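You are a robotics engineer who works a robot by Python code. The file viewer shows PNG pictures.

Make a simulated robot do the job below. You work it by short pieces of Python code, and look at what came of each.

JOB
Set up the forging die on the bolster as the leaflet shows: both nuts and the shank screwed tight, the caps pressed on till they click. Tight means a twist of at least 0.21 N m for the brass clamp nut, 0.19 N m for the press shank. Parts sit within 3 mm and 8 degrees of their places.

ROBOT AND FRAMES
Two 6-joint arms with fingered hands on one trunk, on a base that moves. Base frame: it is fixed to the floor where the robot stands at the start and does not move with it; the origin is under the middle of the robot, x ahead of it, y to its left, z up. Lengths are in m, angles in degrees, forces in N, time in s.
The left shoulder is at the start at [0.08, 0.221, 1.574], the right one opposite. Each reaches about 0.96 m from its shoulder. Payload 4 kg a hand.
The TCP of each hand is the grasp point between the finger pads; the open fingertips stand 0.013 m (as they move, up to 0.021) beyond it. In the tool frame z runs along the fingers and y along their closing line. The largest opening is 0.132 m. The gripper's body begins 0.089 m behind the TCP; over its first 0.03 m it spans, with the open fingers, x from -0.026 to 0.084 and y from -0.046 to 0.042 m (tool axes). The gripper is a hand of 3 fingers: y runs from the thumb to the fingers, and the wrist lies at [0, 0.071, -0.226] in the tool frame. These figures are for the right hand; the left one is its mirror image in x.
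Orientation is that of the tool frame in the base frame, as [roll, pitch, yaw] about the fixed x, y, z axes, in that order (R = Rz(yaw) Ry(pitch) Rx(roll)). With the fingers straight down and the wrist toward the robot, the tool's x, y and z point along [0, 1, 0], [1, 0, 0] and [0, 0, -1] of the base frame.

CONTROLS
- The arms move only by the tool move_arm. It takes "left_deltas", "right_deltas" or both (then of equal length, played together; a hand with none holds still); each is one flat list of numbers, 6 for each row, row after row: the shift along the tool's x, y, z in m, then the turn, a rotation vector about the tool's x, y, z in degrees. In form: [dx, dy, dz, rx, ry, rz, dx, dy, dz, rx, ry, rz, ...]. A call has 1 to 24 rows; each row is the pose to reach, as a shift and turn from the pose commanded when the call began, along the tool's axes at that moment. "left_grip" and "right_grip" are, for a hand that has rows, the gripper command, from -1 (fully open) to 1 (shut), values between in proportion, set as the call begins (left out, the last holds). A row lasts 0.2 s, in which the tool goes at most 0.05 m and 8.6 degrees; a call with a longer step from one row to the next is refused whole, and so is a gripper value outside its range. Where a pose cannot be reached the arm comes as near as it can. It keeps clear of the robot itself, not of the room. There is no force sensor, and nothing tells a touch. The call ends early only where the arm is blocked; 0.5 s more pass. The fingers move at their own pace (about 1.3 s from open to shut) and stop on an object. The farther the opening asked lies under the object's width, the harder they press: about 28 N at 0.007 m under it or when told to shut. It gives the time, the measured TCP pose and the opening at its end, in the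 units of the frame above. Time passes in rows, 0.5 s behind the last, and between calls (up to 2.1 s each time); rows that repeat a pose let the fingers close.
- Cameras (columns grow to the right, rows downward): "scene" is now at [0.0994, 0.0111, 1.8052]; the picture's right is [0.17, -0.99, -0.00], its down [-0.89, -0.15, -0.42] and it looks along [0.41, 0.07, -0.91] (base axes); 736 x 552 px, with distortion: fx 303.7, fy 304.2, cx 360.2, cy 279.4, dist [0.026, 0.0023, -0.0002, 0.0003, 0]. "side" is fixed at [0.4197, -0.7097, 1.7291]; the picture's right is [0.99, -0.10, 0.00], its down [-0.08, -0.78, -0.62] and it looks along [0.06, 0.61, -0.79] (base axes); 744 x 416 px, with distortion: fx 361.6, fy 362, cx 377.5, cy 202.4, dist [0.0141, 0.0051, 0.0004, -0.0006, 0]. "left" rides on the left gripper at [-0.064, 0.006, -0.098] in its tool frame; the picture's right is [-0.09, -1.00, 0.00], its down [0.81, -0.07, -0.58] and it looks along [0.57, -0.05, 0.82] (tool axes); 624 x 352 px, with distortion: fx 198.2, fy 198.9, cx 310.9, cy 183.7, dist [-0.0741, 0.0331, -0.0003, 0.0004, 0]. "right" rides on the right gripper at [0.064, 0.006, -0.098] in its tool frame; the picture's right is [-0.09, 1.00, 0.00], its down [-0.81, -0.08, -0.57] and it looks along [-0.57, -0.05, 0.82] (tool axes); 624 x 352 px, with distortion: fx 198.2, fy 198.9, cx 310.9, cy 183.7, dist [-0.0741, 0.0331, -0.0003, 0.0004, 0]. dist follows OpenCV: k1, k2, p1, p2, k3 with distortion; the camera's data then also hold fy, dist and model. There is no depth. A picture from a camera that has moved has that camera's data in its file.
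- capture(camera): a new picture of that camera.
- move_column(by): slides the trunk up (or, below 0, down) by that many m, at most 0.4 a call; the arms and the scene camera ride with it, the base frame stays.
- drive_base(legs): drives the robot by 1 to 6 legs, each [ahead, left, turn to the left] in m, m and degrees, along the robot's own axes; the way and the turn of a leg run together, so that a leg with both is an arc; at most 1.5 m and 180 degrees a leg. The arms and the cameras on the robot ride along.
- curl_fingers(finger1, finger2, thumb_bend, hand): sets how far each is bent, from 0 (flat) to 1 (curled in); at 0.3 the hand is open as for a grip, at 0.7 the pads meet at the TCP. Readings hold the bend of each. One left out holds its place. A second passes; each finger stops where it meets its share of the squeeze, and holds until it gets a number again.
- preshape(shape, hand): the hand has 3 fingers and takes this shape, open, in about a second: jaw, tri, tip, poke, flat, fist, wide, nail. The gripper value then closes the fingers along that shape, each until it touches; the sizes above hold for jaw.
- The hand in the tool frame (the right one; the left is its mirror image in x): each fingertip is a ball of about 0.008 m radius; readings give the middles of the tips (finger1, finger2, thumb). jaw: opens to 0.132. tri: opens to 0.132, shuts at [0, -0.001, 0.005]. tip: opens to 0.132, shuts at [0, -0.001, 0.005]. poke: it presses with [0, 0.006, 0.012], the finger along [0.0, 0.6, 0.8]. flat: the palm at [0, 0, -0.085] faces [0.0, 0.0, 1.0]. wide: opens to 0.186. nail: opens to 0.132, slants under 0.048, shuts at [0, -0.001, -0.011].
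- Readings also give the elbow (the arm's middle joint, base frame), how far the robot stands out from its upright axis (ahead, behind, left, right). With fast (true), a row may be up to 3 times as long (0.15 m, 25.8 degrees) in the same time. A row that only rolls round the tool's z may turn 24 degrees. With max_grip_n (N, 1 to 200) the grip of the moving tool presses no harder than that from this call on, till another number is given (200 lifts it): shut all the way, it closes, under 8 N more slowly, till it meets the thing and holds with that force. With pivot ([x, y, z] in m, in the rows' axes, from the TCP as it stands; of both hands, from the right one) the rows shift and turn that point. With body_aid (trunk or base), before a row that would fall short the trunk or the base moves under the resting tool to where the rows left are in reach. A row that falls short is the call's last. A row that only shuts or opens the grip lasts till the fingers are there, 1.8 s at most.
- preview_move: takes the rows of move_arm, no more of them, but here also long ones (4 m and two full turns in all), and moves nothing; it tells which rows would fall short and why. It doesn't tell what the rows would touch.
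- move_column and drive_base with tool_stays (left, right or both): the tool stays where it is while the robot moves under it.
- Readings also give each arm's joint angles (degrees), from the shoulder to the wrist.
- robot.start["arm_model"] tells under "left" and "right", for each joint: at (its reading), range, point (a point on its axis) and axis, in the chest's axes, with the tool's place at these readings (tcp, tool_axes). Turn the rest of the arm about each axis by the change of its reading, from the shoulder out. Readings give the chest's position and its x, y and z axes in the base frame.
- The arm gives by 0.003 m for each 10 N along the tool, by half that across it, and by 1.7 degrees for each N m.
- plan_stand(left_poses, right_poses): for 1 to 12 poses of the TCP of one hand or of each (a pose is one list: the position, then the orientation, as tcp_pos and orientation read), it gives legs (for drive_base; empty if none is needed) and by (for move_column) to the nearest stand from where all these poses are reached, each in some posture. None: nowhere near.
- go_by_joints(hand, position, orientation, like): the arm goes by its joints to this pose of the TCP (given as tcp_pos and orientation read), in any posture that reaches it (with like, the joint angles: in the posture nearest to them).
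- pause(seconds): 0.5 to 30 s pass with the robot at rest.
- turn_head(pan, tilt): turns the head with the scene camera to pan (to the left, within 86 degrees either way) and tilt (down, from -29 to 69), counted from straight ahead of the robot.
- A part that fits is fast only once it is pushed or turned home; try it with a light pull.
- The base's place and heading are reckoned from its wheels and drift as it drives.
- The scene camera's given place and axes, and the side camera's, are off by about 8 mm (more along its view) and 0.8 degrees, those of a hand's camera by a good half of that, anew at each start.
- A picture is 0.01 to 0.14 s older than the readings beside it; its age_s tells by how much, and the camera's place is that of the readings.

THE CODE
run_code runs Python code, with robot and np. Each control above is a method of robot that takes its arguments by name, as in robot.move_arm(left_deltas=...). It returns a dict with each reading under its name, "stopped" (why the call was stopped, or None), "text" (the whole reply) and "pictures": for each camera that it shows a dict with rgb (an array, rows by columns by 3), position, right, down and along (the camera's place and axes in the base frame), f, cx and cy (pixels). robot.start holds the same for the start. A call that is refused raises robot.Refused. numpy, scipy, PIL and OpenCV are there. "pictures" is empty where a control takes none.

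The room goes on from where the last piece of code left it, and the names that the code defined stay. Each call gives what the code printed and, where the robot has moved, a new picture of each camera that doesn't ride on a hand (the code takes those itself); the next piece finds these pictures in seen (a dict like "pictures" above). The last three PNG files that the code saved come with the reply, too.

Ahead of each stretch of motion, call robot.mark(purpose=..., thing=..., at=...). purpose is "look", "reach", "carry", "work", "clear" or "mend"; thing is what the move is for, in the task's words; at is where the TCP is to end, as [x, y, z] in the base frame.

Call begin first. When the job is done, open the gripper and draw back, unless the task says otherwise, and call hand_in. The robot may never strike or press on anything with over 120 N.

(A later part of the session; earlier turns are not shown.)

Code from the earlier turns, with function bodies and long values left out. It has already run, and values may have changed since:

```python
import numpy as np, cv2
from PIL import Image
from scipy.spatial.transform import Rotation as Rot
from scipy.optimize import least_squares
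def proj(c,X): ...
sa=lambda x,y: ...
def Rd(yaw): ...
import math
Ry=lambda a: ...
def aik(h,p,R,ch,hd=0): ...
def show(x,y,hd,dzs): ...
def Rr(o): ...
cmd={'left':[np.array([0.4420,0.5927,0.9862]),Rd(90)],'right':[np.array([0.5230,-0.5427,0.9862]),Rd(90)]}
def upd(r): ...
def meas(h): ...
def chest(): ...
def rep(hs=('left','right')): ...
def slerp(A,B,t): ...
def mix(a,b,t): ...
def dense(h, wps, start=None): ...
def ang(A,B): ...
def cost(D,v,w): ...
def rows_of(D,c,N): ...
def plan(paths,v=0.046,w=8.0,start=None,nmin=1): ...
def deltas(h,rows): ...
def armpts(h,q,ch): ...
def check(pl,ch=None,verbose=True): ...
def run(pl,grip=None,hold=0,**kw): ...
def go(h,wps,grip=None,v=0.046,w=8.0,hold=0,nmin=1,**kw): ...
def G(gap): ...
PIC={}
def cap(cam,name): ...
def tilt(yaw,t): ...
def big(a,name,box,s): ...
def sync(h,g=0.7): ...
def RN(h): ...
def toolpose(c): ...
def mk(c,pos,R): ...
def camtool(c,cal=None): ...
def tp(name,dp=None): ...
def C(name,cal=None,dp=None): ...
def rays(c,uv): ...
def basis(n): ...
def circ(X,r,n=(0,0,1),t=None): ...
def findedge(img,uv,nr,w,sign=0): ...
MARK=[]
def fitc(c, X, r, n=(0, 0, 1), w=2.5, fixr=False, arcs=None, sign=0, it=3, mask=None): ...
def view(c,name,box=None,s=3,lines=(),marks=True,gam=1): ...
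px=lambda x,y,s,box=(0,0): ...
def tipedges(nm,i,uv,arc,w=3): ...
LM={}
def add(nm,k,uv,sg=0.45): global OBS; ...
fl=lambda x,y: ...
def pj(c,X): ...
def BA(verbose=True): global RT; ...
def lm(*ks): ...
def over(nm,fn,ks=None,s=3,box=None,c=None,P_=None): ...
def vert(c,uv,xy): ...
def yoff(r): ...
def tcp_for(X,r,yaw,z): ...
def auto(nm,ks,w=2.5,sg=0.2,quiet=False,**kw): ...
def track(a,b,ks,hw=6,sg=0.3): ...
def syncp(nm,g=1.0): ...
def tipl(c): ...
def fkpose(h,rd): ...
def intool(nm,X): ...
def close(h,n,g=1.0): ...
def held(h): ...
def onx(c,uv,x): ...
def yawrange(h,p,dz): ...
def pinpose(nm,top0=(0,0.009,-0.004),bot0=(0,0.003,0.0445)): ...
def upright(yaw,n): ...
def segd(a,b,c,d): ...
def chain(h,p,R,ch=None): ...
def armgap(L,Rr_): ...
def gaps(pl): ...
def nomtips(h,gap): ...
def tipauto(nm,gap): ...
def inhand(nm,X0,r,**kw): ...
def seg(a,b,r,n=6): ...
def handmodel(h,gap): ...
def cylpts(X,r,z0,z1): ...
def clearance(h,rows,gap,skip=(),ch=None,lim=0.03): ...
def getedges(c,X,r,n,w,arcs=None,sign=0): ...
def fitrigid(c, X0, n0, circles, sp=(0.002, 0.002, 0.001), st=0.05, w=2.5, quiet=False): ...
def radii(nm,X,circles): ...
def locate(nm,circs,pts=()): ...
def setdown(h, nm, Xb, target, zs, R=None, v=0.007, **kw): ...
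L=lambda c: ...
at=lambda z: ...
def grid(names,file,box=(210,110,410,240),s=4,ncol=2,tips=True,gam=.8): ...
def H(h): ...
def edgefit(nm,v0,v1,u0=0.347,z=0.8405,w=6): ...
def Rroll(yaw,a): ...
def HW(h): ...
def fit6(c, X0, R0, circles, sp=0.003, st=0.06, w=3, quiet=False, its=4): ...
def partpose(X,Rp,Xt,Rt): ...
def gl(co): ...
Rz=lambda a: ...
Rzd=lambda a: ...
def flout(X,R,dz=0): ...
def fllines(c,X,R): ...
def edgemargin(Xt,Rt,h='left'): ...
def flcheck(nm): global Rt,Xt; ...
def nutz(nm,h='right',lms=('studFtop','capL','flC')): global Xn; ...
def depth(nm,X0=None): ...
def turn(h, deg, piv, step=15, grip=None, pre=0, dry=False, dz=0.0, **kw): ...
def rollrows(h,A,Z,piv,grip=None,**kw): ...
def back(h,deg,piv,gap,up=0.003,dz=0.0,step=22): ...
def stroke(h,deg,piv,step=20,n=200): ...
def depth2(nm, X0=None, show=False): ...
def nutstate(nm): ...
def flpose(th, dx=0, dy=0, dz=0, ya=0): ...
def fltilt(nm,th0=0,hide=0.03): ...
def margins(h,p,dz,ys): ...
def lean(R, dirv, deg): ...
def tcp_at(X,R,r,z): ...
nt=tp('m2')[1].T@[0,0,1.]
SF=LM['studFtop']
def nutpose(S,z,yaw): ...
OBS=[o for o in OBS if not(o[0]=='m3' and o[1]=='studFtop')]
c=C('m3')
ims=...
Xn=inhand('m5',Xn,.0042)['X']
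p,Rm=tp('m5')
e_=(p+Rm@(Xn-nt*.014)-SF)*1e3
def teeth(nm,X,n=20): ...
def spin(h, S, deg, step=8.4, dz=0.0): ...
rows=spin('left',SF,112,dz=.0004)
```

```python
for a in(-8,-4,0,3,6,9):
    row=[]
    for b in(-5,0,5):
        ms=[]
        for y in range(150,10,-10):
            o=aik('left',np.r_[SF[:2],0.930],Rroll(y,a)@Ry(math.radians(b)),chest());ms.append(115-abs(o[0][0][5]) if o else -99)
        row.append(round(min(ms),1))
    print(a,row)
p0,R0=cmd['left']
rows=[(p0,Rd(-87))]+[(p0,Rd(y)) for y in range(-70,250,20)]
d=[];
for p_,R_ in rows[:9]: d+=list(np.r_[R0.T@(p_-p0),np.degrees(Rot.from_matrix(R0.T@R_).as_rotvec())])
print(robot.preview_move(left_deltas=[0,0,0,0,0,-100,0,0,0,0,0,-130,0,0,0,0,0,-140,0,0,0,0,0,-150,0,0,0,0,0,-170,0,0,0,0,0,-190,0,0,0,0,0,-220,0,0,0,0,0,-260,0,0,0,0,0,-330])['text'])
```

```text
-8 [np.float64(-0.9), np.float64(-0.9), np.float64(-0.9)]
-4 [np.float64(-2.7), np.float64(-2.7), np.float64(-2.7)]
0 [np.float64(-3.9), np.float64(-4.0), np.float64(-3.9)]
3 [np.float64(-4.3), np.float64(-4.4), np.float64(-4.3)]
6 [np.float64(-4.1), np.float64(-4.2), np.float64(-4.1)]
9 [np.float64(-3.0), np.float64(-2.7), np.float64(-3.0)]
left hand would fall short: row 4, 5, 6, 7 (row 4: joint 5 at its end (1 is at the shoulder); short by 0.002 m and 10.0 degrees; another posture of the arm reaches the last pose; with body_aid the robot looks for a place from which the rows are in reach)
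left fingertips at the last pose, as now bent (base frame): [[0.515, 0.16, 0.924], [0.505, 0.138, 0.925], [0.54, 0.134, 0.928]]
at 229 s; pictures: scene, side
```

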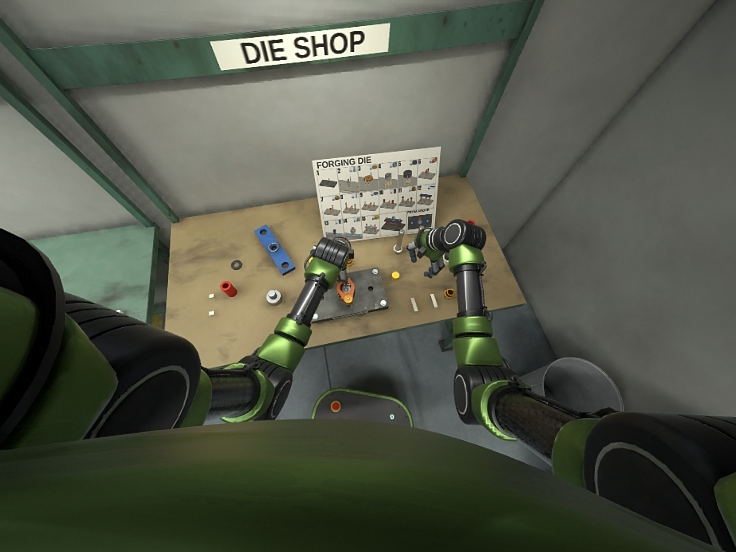

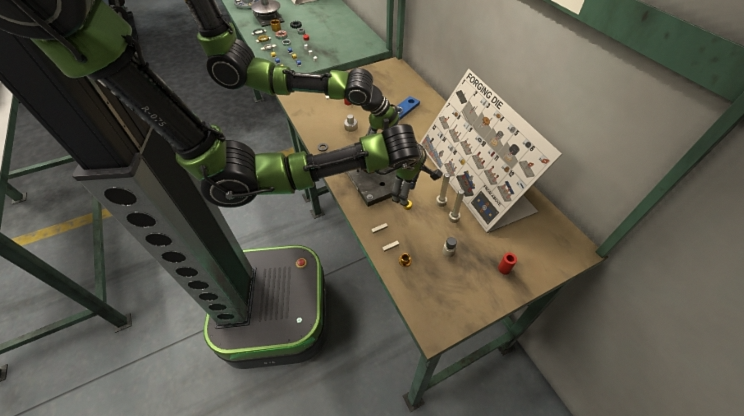

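```python
LM.pop('flC',None);OBS=[o for o in OBS if o[1]!='flC']
piv=np.array([0,0.0023])
def axpose(S,z,yaw,piv=piv): return (np.r_[S[:2],z]-Rd(yaw)@[piv[0],piv[1],0],Rd(yaw))
def cycle(h,S,z,y0,y1,gap=0.038,n=200,tag=None,ystart=None,step=22,piv=piv):
    # open, turn back from the present heading to y0, grip, turn clockwise to y1
    yc=ystart;p,R_=cmd[h];first=axpose(S,z,yc+4,piv)
    k=math.ceil((y0-yc-4)/23.5);ys=list(yc+4+np.arange(1,k+1)/k*(y0-yc-4))
    a=deltas(h,[(p,R_),first]+[axpose(S,z,y,piv) for y in ys])
    # the same rows, given for the point on the stud's axis
    pv=R_.T@(first[0]+first[1]@[piv[0],piv[1],0]-p);pv[2]=0
    rows=[(p,R_),first]+[axpose(S,z,y,piv) for y in ys];d=[]
    for q,Q in rows: d+=list(R_.T@((q+Q@[piv[0],piv[1],0])-(p+R_@[piv[0],piv[1],0])))+list(np.degrees(Rot.from_matrix(R_.T@Q).as_rotvec()))
    r=robot.move_arm(**{h+'_deltas':[float(x) for x in d],h+'_grip':G(gap)},pivot=[float(piv[0]),float(piv[1]),0.0]);cmd[h]=[rows[-1][0].copy(),rows[-1][1].copy()];upd(r)
    if r['stopped']: print('STOPPED',r['text'][:500]);return False
    if tag: cap(h,tag+'a')
    r=stroke(h,y0-y1,piv,step=step,n=n)
    if tag: cap(h,tag+'b')
    return not r['stopped']
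SF=LM['studFtop'];STUD=SF;zt=SF[2]+0.0024;yc=-87
for i in range(4):
    ok=cycle('left',SF,zt-0.0003,42,-87,n=14,tag=f'q{i}',ystart=yc)
    if not ok: break
    d_=depth2(f'q{i}b');da=depth2(f'q{i}a');print('   depth',da[0],d_[0],'teeth',teeth(f'q{i}a',da[2]),teeth(f'q{i}b',d_[2]));MARK.clear();zt-=0.0004
grid(['q0b','q1b','q2b','q3b'],'b.png',tips=False,box=(250,130,360,230),s=7,gam=.7)
```

```text
left t 234.6 pos [0.5261 0.1413 0.9302] err mm [ 0.6 -0.2 -1.4] rot [0.09 0.11 0.  ] gap 0.0208 q [-12.6, 0.6, 0.0, 87.3, -13.1, -49.7, -159.4] chest z 1.5824 stopped None
   depth 2.35 2.1 teeth (1.6, 0.46) (6.3, 0.38)
left t 241.0 pos [0.526  0.1419 0.9298] err mm [ 0.5  0.4 -1.4] rot [-0.31  0.18  0.3 ] gap 0.0187 q [-12.3, 0.5, 0.0, 87.4, -12.7, -49.5, -159.5] chest z 1.5824 stopped None
   depth 2.03 1.62 teeth (-3.6, 0.38) (-2.8, 0.39)
left t 247.9 pos [0.5259 0.1401 0.9293] err mm [ 0.4 -1.4 -1.5] rot [ 0.01 -0.2  -0.  ] gap 0.0198 q [-12.6, 0.5, 0.0, 87.3, -13.3, -49.2, -159.2] chest z 1.5822 stopped None
   depth 1.53 1.19 teeth (4.8, 0.39) (-3.8, 0.39)
left t 254.0 pos [0.5259 0.1409 0.9285] err mm [ 0.4 -0.6 -1.9] rot [ 0.11 -0.09 -0.1 ] gap 0.0222 q [-12.5, 0.6, 0.0, 87.1, -13.0, -49.4, -159.6] chest z 1.5811 stopped None
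   depth 1.16 0.87 teeth (4.1, 0.46) (3.9, 0.4)
at 254 s; pictures: scene, side, b.png
```

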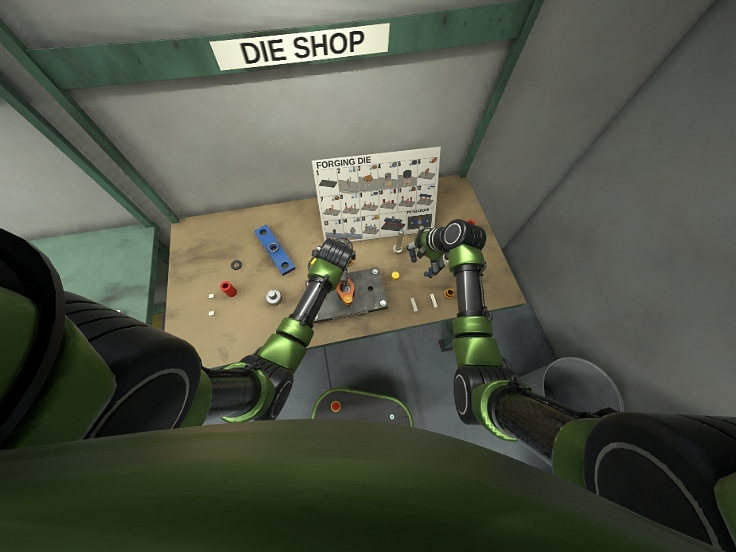

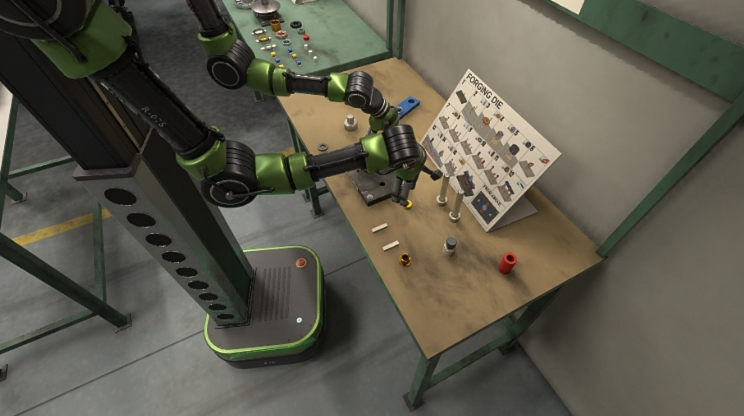

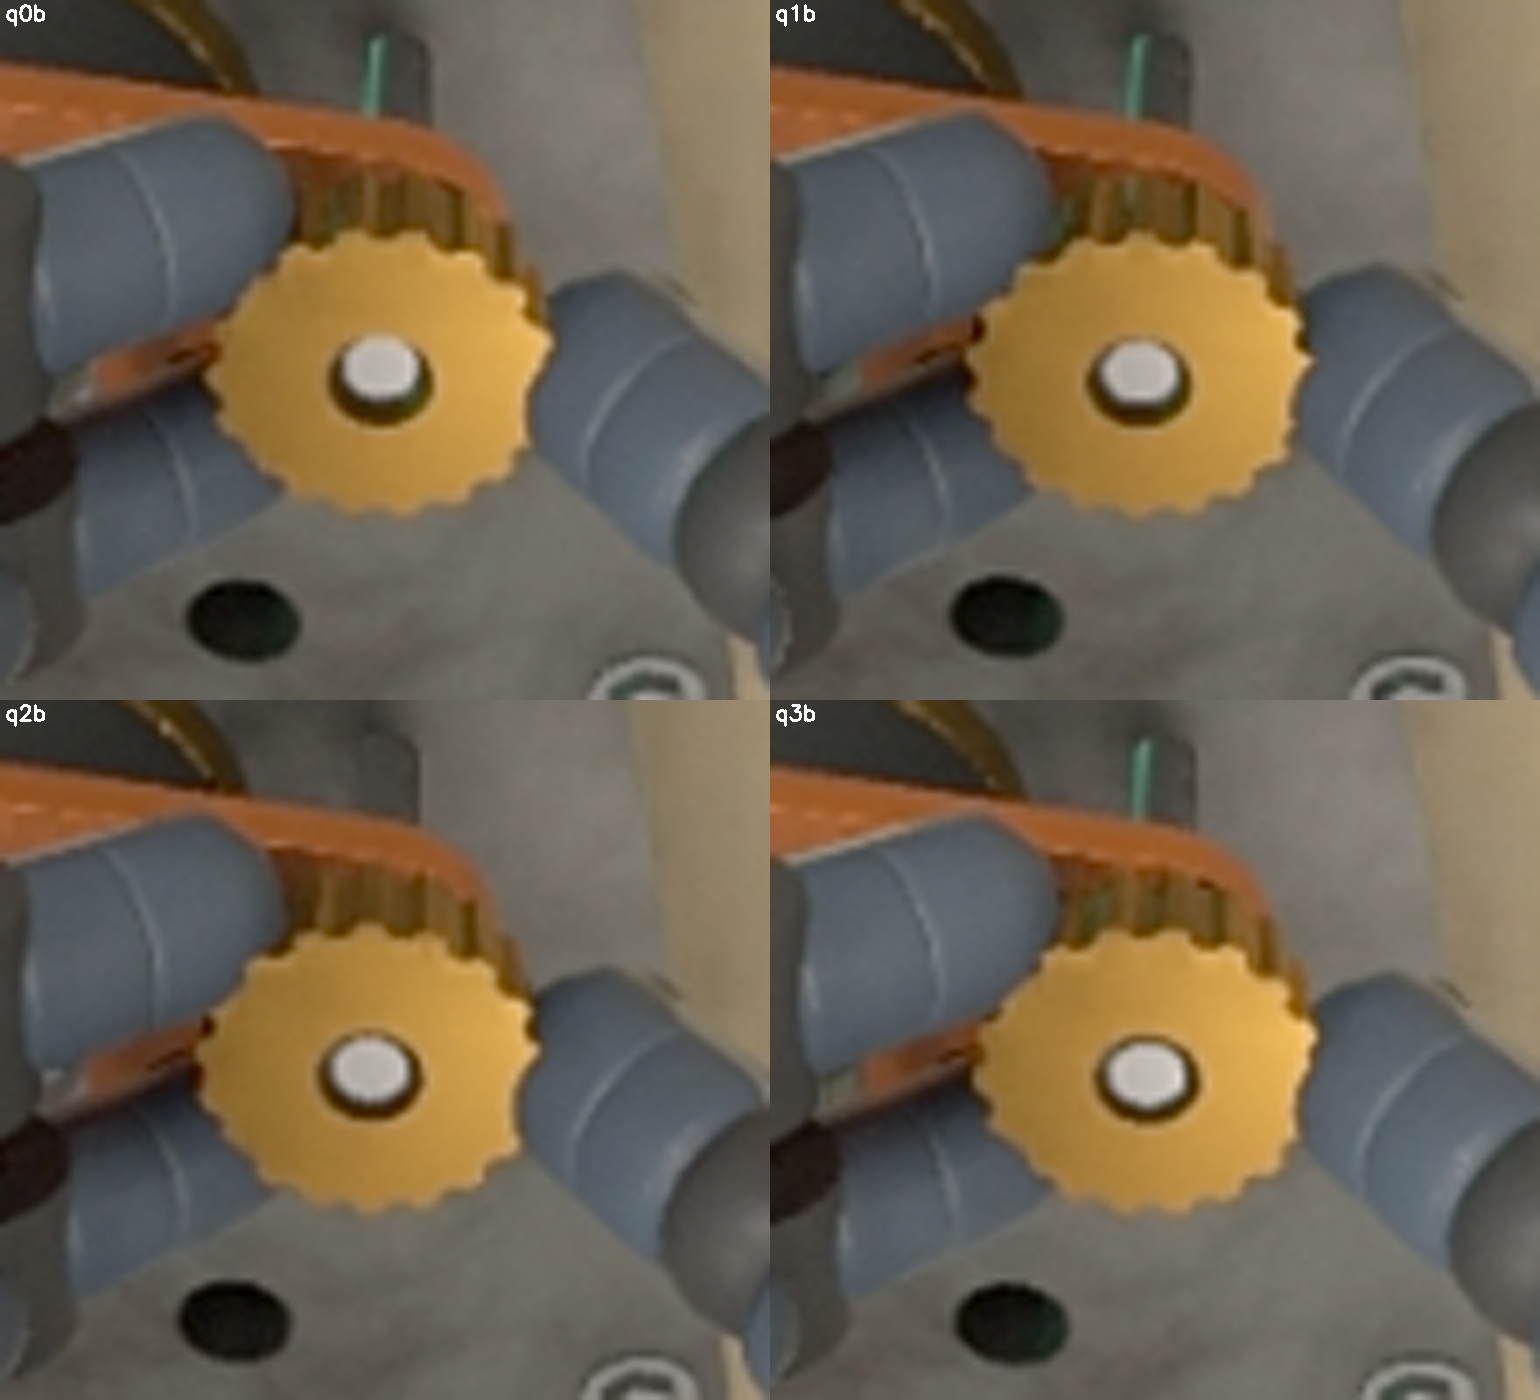

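```python
def nutloop(idx,zt,n=14,dzs=0.00038):
    for i in idx:
        ok=cycle('left',SF,zt,42,-87,n=n,tag=f'q{i}',ystart=-87)
        if not ok: break
        d_=depth2(f'q{i}b');da=depth2(f'q{i}a');print('   depth',da[0],d_[0],'teeth',teeth(f'q{i}a',da[2]),teeth(f'q{i}b',d_[2]));MARK.clear();zt-=dzs
        if da[0]-d_[0]<0.12: print('little progress');break
    return i
i=nutloop(range(4,8),SF[2]+0.0009+0.0008)
ims=[]
for nm in('m7','q3b',f'q{i}b'):
    try: locate(nm,['holeR','capR'])
    except Exception as ex: print(ex)
    print(nm,fltilt(nm,1.5));ims.append(view(C(nm),None,(60,60,420,260),3,gam=.7))
Image.fromarray(np.vstack(ims)).save('a.png')
```

```text
left t 260.2 pos [0.5266 0.1416 0.9302] err mm [ 1.1  0.1 -1. ] rot [-0.21  0.19  0.2 ] gap 0.0198 q [-12.4, 0.7, 0.0, 87.1, -12.9, -49.7, -159.4] chest z 1.583 stopped None
   depth 0.68 0.42 teeth (-5.6, 0.46) (8.0, 0.45)
left t 266.3 pos [0.5257 0.1417 0.9291] err mm [ 0.2  0.2 -1.7] rot [-0.19 -0.11  0.  ] gap 0.0191 q [-12.6, 0.5, 0.0, 87.2, -13.2, -49.3, -159.3] chest z 1.5822 stopped None
   depth 0.26 0.0 teeth (-1.8, 0.47) (0.3, 0.39)
left t 273.6 pos [0.5273 0.1415 0.9291] err mm [ 1.8  0.  -1.3] rot [ 0.01 -0.1   0.1 ] gap 0.0194 q [-12.5, 0.6, 0.0, 87.0, -13.3, -49.3, -159.3] chest z 1.5815 stopped None
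   depth -0.08 -0.39 teeth (8.0, 0.48) (2.2, 0.44)
left t 279.7 pos [0.5256 0.1414 0.9304] err mm [ 0.1 -0.1  0.3] rot [ 0.1   0.01 -0.  ] gap 0.0189 q [-12.6, 0.6, 0.0, 87.0, -13.2, -49.4, -159.3] chest z 1.583 stopped None
   depth -0.55 -0.77 teeth (-8.7, 0.49) (-6.3, 0.46)
m7 holeR d mm [-0.8 -0.3] r 9.1 med 0.07 n 72
m7 capR d mm [-0.5 -0.5] r 13.46 med 0.11 n 72
tp-cmd mm [ 0.9 -0.3  1.5] [0.03 0.3  0.11]
m7 (np.float64(1.27), array([-0.3, -0. , -0. ]), 32)
q3b holeR d mm [-0.2 -0.2] r 9.14 med 0.08 n 72
q3b capR d mm [-0.3  0. ] r 13.6 med 0.15 n 72
tp-cmd mm [ 0.3 -0.9 -0.8] [ 0.02 -0.01 -0.13]
q3b (np.float64(7.49), array([-0.1, -0. ,  0. ]), 41)
q7b holeR d mm [-0.8 -0.5] r 9.19 med 0.09 n 72
q7b capR d mm [-0.7 -0.9] r 13.66 med 0.14 n 72
tp-cmd mm [ 0.  -0.5 -0. ] [ 0.06  0.01 -0.  ]
q7b (np.float64(4.84), array([ 0.6, -0.4,  0. ]), 40)
at 280 s; pictures: scene, side, a.png
```

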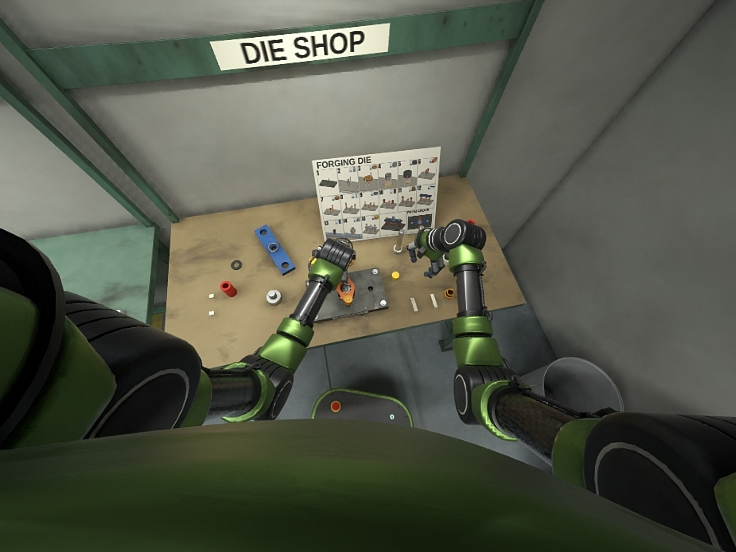

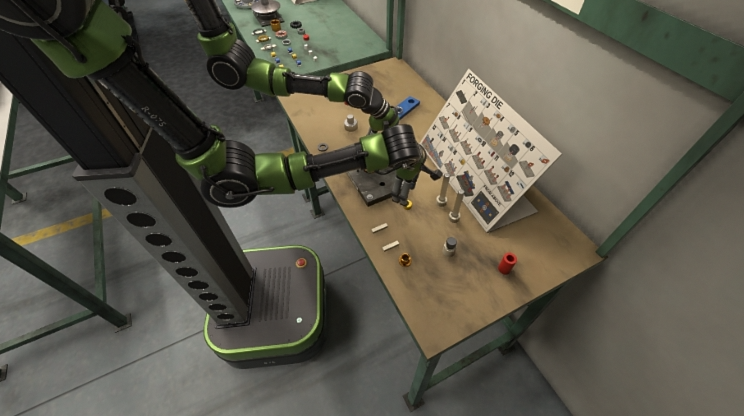

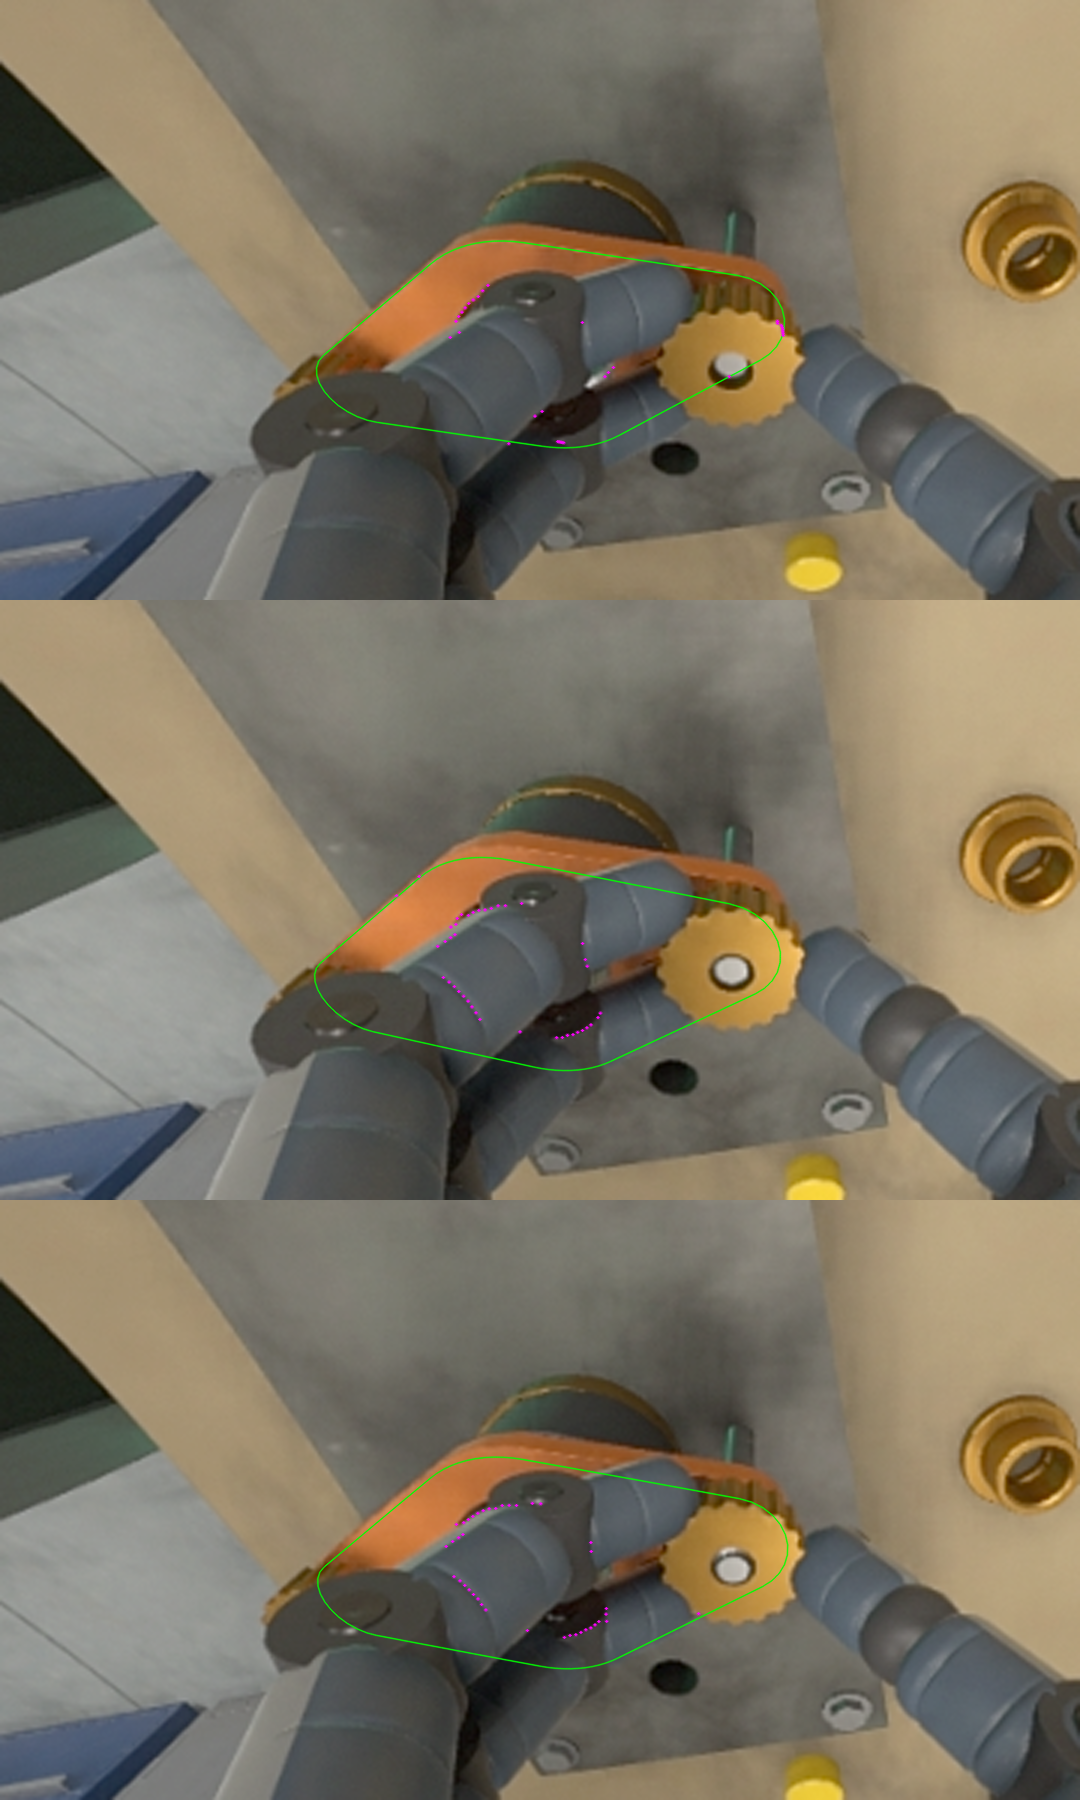

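```python
def fltilt2(nm,th0=1.5):
    c=C(nm);cam=np.array(c['position']);O=flout(np.zeros(3),np.eye(3),-.008);T=np.roll(O,-1,0)-np.roll(O,1,0);T/=np.linalg.norm(T,axis=1)[:,None]+1e-12
    O=np.vstack([np.linspace(O[i],O[i+1],4)[:-1] for i in range(len(O)-1)]);T=np.repeat(T[:-1],3,0);th=th0
    for it in range(3):
        X_,R_=flpose(th,0,0.0004);W_=X_+O@R_.T;uv=pj(c,W_);tg=pj(c,W_+T@R_.T*1e-4)-uv;nr=np.c_[tg[:,1],-tg[:,0]];nr/=np.linalg.norm(nr,axis=1)[:,None]+1e-12
        N_=np.c_[T[:,1],-T[:,0],0*T[:,0]]@R_.T;d=W_-cam;d[:,2]=0;face=(d*N_).sum(1)/np.linalg.norm(d,axis=1)<-0.5
        a=c['rgb'].astype(float);org=np.repeat(np.clip(a[...,0]-a[...,2],0,255)[...,None],3,2)
        e,ok,st=findedge(org,uv,nr,3,0);sel=ok&face&(O[:,0]>0.015)&(O[:,0]<0.05)
        f=lambda x:((pj(c,flpose(x[0],0,0.0004)[0]+O[sel]@flpose(x[0])[1].T)-e[sel])*nr[sel]).sum(1)
        th=least_squares(f,[th],loss='cauchy',f_scale=.4).x[0]
    MARK.append((proj(c,flout(*flpose(th,0,0.0004),-.008)),e[sel]));return round(th,2),int(sel.sum())
ims=[]
for nm in('m7','q3b','q7b'):
    print(nm,fltilt2(nm));ims.append(view(C(nm),None,(180,100,360,190),6,gam=.7))
Image.fromarray(np.vstack(ims)).save('a.png')
```

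```text
m7 (np.float64(1.99), 13)
q3b (np.float64(1.93), 13)
q7b (np.float64(1.66), 13)
at 280 s; pictures: a.png
```

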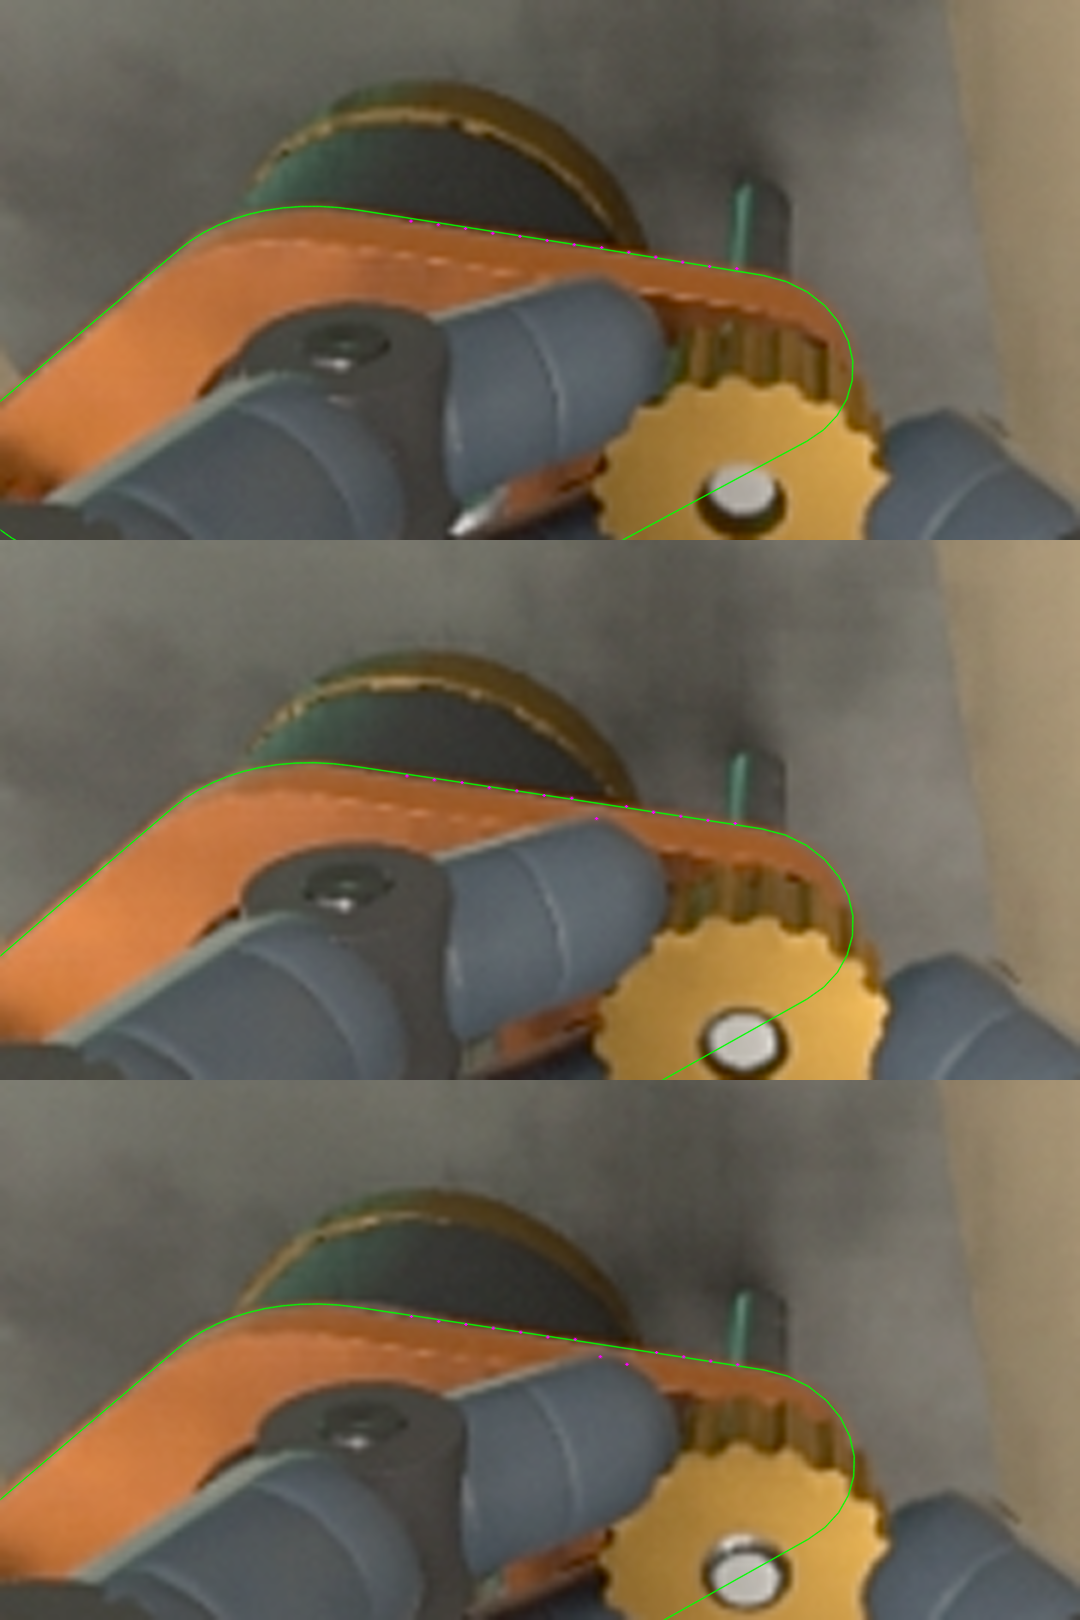

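```python
i=nutloop(range(8,12),SF[2]-0.0008+0.0006,n=200)
ims=[]
for j in range(8,i+1):
    nm=f'q{j}b';auto(nm,['holeR','capR'],quiet=True)
BA(False);MARK.clear()
for j in range(8,i+1):
    nm=f'q{j}b';print(nm,fltilt2(nm));ims.append(view(C(nm),None,(200,110,360,230),5,gam=.7))
while len(ims)<4: ims.append(ims[0]*0)
Image.fromarray(np.vstack([np.hstack(ims[:2]),np.hstack(ims[2:])])).save('a.png')
```

```text
left t 285.5 pos [0.5249 0.1423 0.9272] err mm [-0.6  0.8 -2.1] rot [ 0.08  0.3  -0.3 ] gap 0.0201 q [-12.5, 0.8, 0.0, 86.7, -12.9, -49.3, -159.8] chest z 1.5818 stopped None
   depth -0.93 -1.16 teeth (1.0, 0.43) (-8.5, 0.25)
left t 291.4 pos [0.5274 0.1401 0.9268] err mm [ 1.9 -1.4 -2.1] rot [0.19 0.21 0.  ] gap 0.0171 q [-12.7, 0.9, 0.0, 86.5, -13.4, -49.3, -159.0] chest z 1.582 stopped None
   depth -1.29 -1.92 teeth (-1.3, 0.48) (3.9, 0.58)
left t 298.2 pos [0.528  0.1381 0.9277] err mm [ 2.5 -3.4 -0.8] rot [-0.4  -0.02 -0.1 ] gap 0.0177 q [-12.6, 0.8, 0.0, 86.6, -13.0, -49.0, -158.9] chest z 1.5816 stopped None
   depth -1.66 -2.42 teeth (1.7, 0.44) (5.4, 0.52)
left t 304.3 pos [0.5284 0.1427 0.9321] err mm [2.9 1.2 3.9] rot [ 0.33 -0.48 -0.  ] gap 0.0134 q [-12.5, 0.7, 0.0, 87.2, -13.4, -49.2, -159.4] chest z 1.5833 stopped None
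   depth -2.0 -3.37 teeth (-6.9, 0.39) (-8.2, 0.09)
outlier q11b holeR [ 0.6 -0.2]
q8b (np.float64(1.64), 13)
q9b (np.float64(1.64), 13)
q10b (np.float64(0.43), 13)
q11b (np.float64(1.17), 13)
at 304 s; pictures: scene, side, a.png
```

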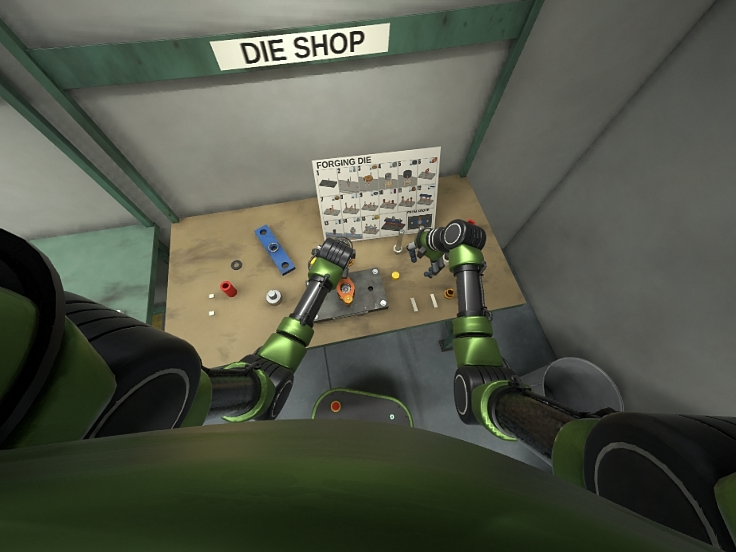

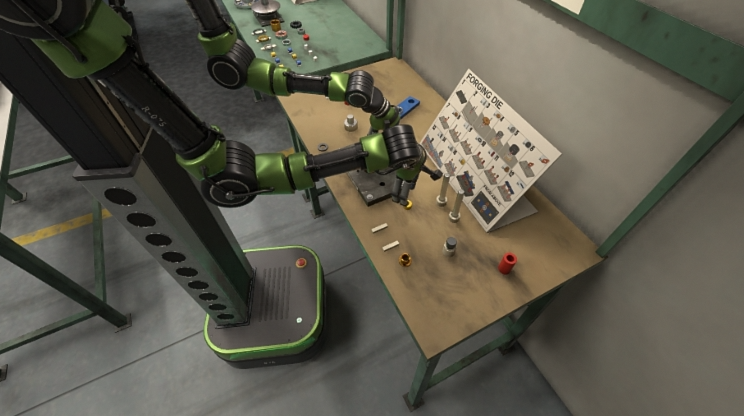

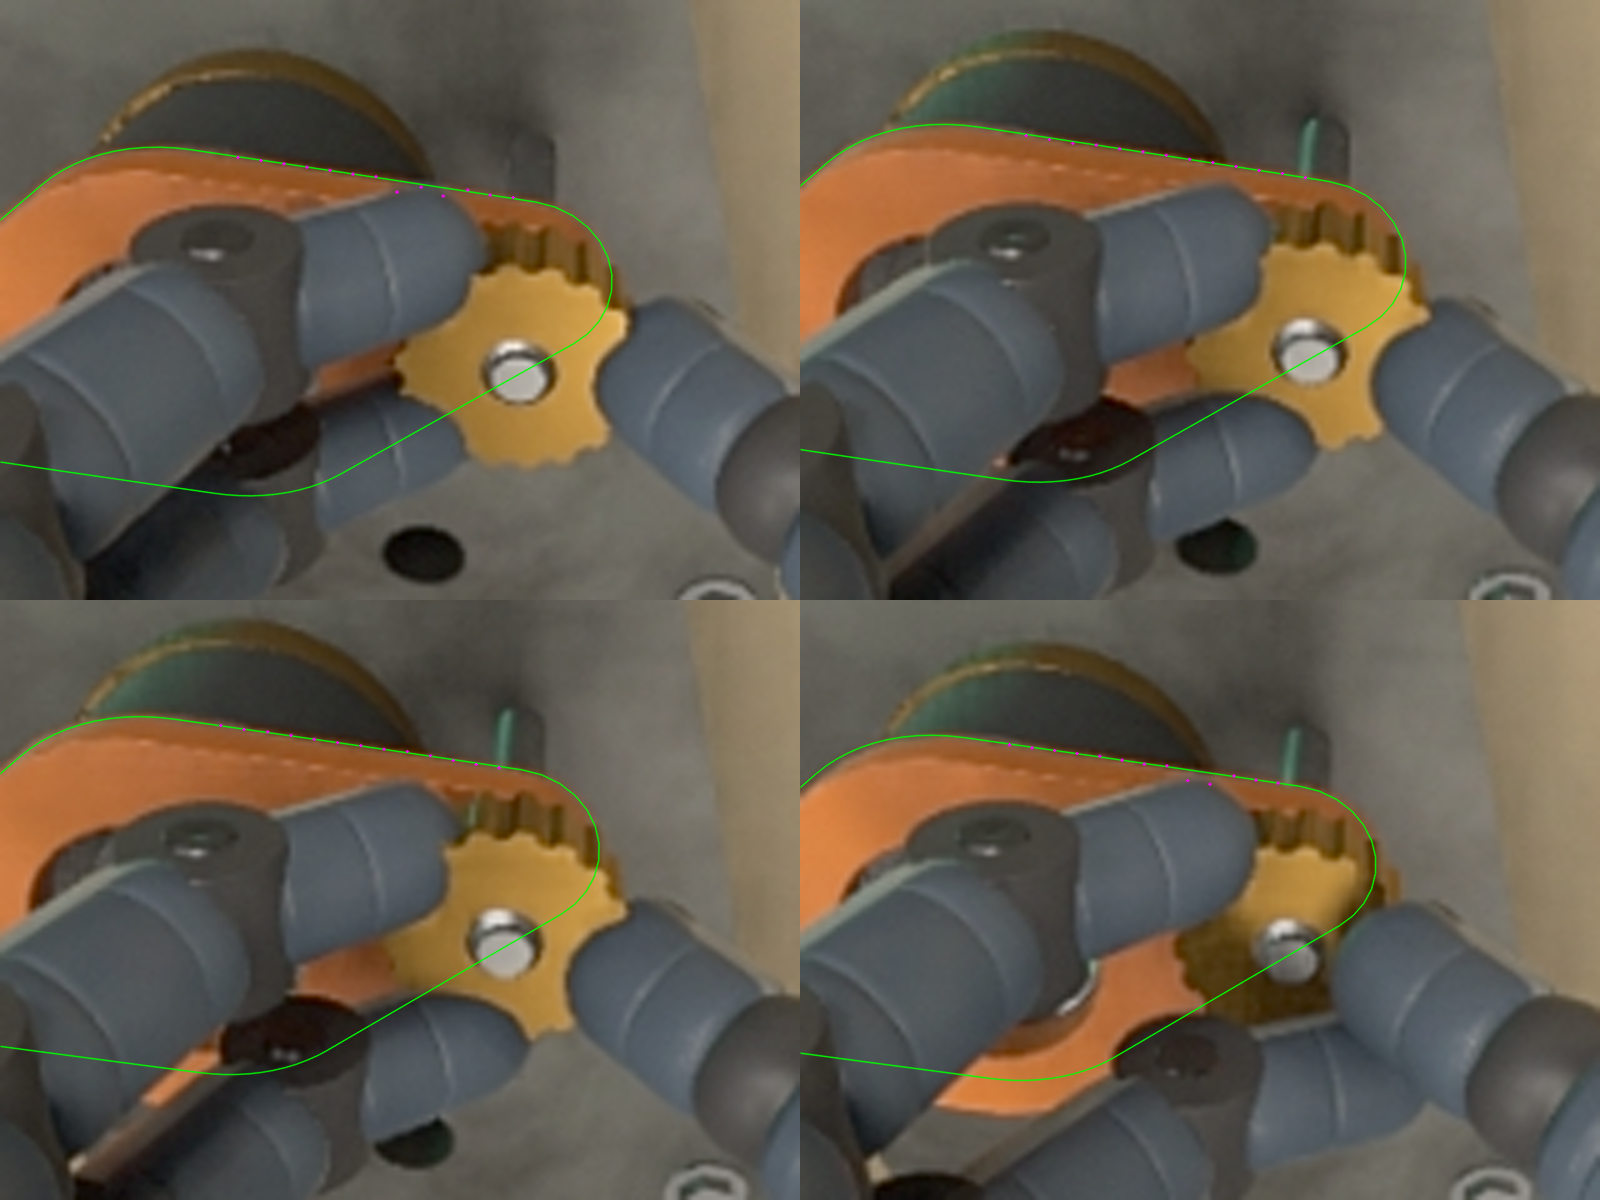

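```python
def openback(h,S,z,y0,yc,gap=0.040,piv=piv):
    p,R_=cmd[h];first=axpose(S,z,yc+4,piv)
    k=math.ceil((y0-yc-4)/23.5);ys=list(yc+4+np.arange(1,k+1)/k*(y0-yc-4))
    rows=[(p,R_),first]+[axpose(S,z,y,piv) for y in ys];d=[]
    for q,Q in rows: d+=list(R_.T@((q+Q@[piv[0],piv[1],0])-(p+R_@[piv[0],piv[1],0])))+list(np.degrees(Rot.from_matrix(R_.T@Q).as_rotvec()))
    r=robot.move_arm(**{h+'_deltas':[float(x) for x in d],h+'_grip':G(gap)},pivot=[float(piv[0]),float(piv[1]),0.0]);cmd[h]=[rows[-1][0].copy(),rows[-1][1].copy()];upd(r)
    if r['stopped']: print('STOPPED',r['text'][:500])
    rep(h)
robot.mark(purpose='mend',thing='second brass clamp nut',at=[float(SF[0]),float(SF[1]),0.928])
openback('left',SF,0.9280,35,-87);HW('left')
cap('left','q12a');locate('q12a',['holeL','holeR','capR']);nutstate('q12a');print(fltilt('q12a',0.5));MARK.clear()
for j in range(8,12): print(j,depth2(f'q{j}a')[2].round(4),PIC[f'q{j}a']['rd']['left_tcp_pos'],PIC[f'q{j}b']['rd']['left_fingertips'])
MARK.clear()
view(C('q12a'),'a.png',(180,0,460,240),4,gam=.7)
grid(['q8a','q9a','q10a','q11a'],'b.png',tips=False,box=(240,130,380,230),s=6,gam=.7)
```

```text
left t 307.1 pos [0.5229 0.1436 0.9263] err mm [ 1.   0.4 -1.7] rot [ 0.11  0.2  -0.  ] gap 0.039 q [-15.6, 20.6, 0.0, 60.6, -26.0, -112.0, -42.5] chest z 1.5819 stopped None
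left tips above bench [79.7 79.8 81.3] y [ 27.   28.8 -29.4] gap 0.039
q12a holeL d mm [ 0.2 -0.5] r 9.13 med 0.05 n 72
q12a holeR d mm [0.2 0.3] r 9.2 med 0.04 n 72
q12a capR d mm [-0.2  1. ] r 13.37 med 0.06 n 71
outlier q11b holeR [ 0.6 -0.2]
tp-cmd mm [ 0.7  0.3 -0.5] [ 0.03  0.19 -0.14]
q12a depth -2.02 in hand [-0.6  2.1  0.1] teeth (5.4, 0.39)
(np.float64(-0.87), array([-0.1,  0.2,  0. ]), 199)
8 [-0.0006  0.0023 -0.0002] [0.5228, 0.1436, 0.9289] [[-0.0114, 0.0144, 0.0035], [0.0125, 0.0142, 0.0038], [0.0003, -0.0149, 0.0027]]
9 [-0.0003  0.0018  0.0008] [0.5228, 0.1437, 0.928] [[-0.0114, 0.016, 0.0049], [0.0117, 0.009, 0.0019], [0.0006, -0.0122, 0.001]]
10 [-0.0006  0.0015  0.0017] [0.5227, 0.1439, 0.929] [[-0.013, 0.0172, 0.0053], [0.0123, 0.0076, 0.0029], [-0.0001, -0.0127, 0.0013]]
11 [-0.0003  0.0017  0.0013] [0.5227, 0.1435, 0.9286] [[-0.0118, 0.0177, 0.0052], [0.0123, -0.0042, -0.0033], [-0.0004, -0.008, 0.0]]
at 307 s; pictures: scene, side, a.png, b.png
```

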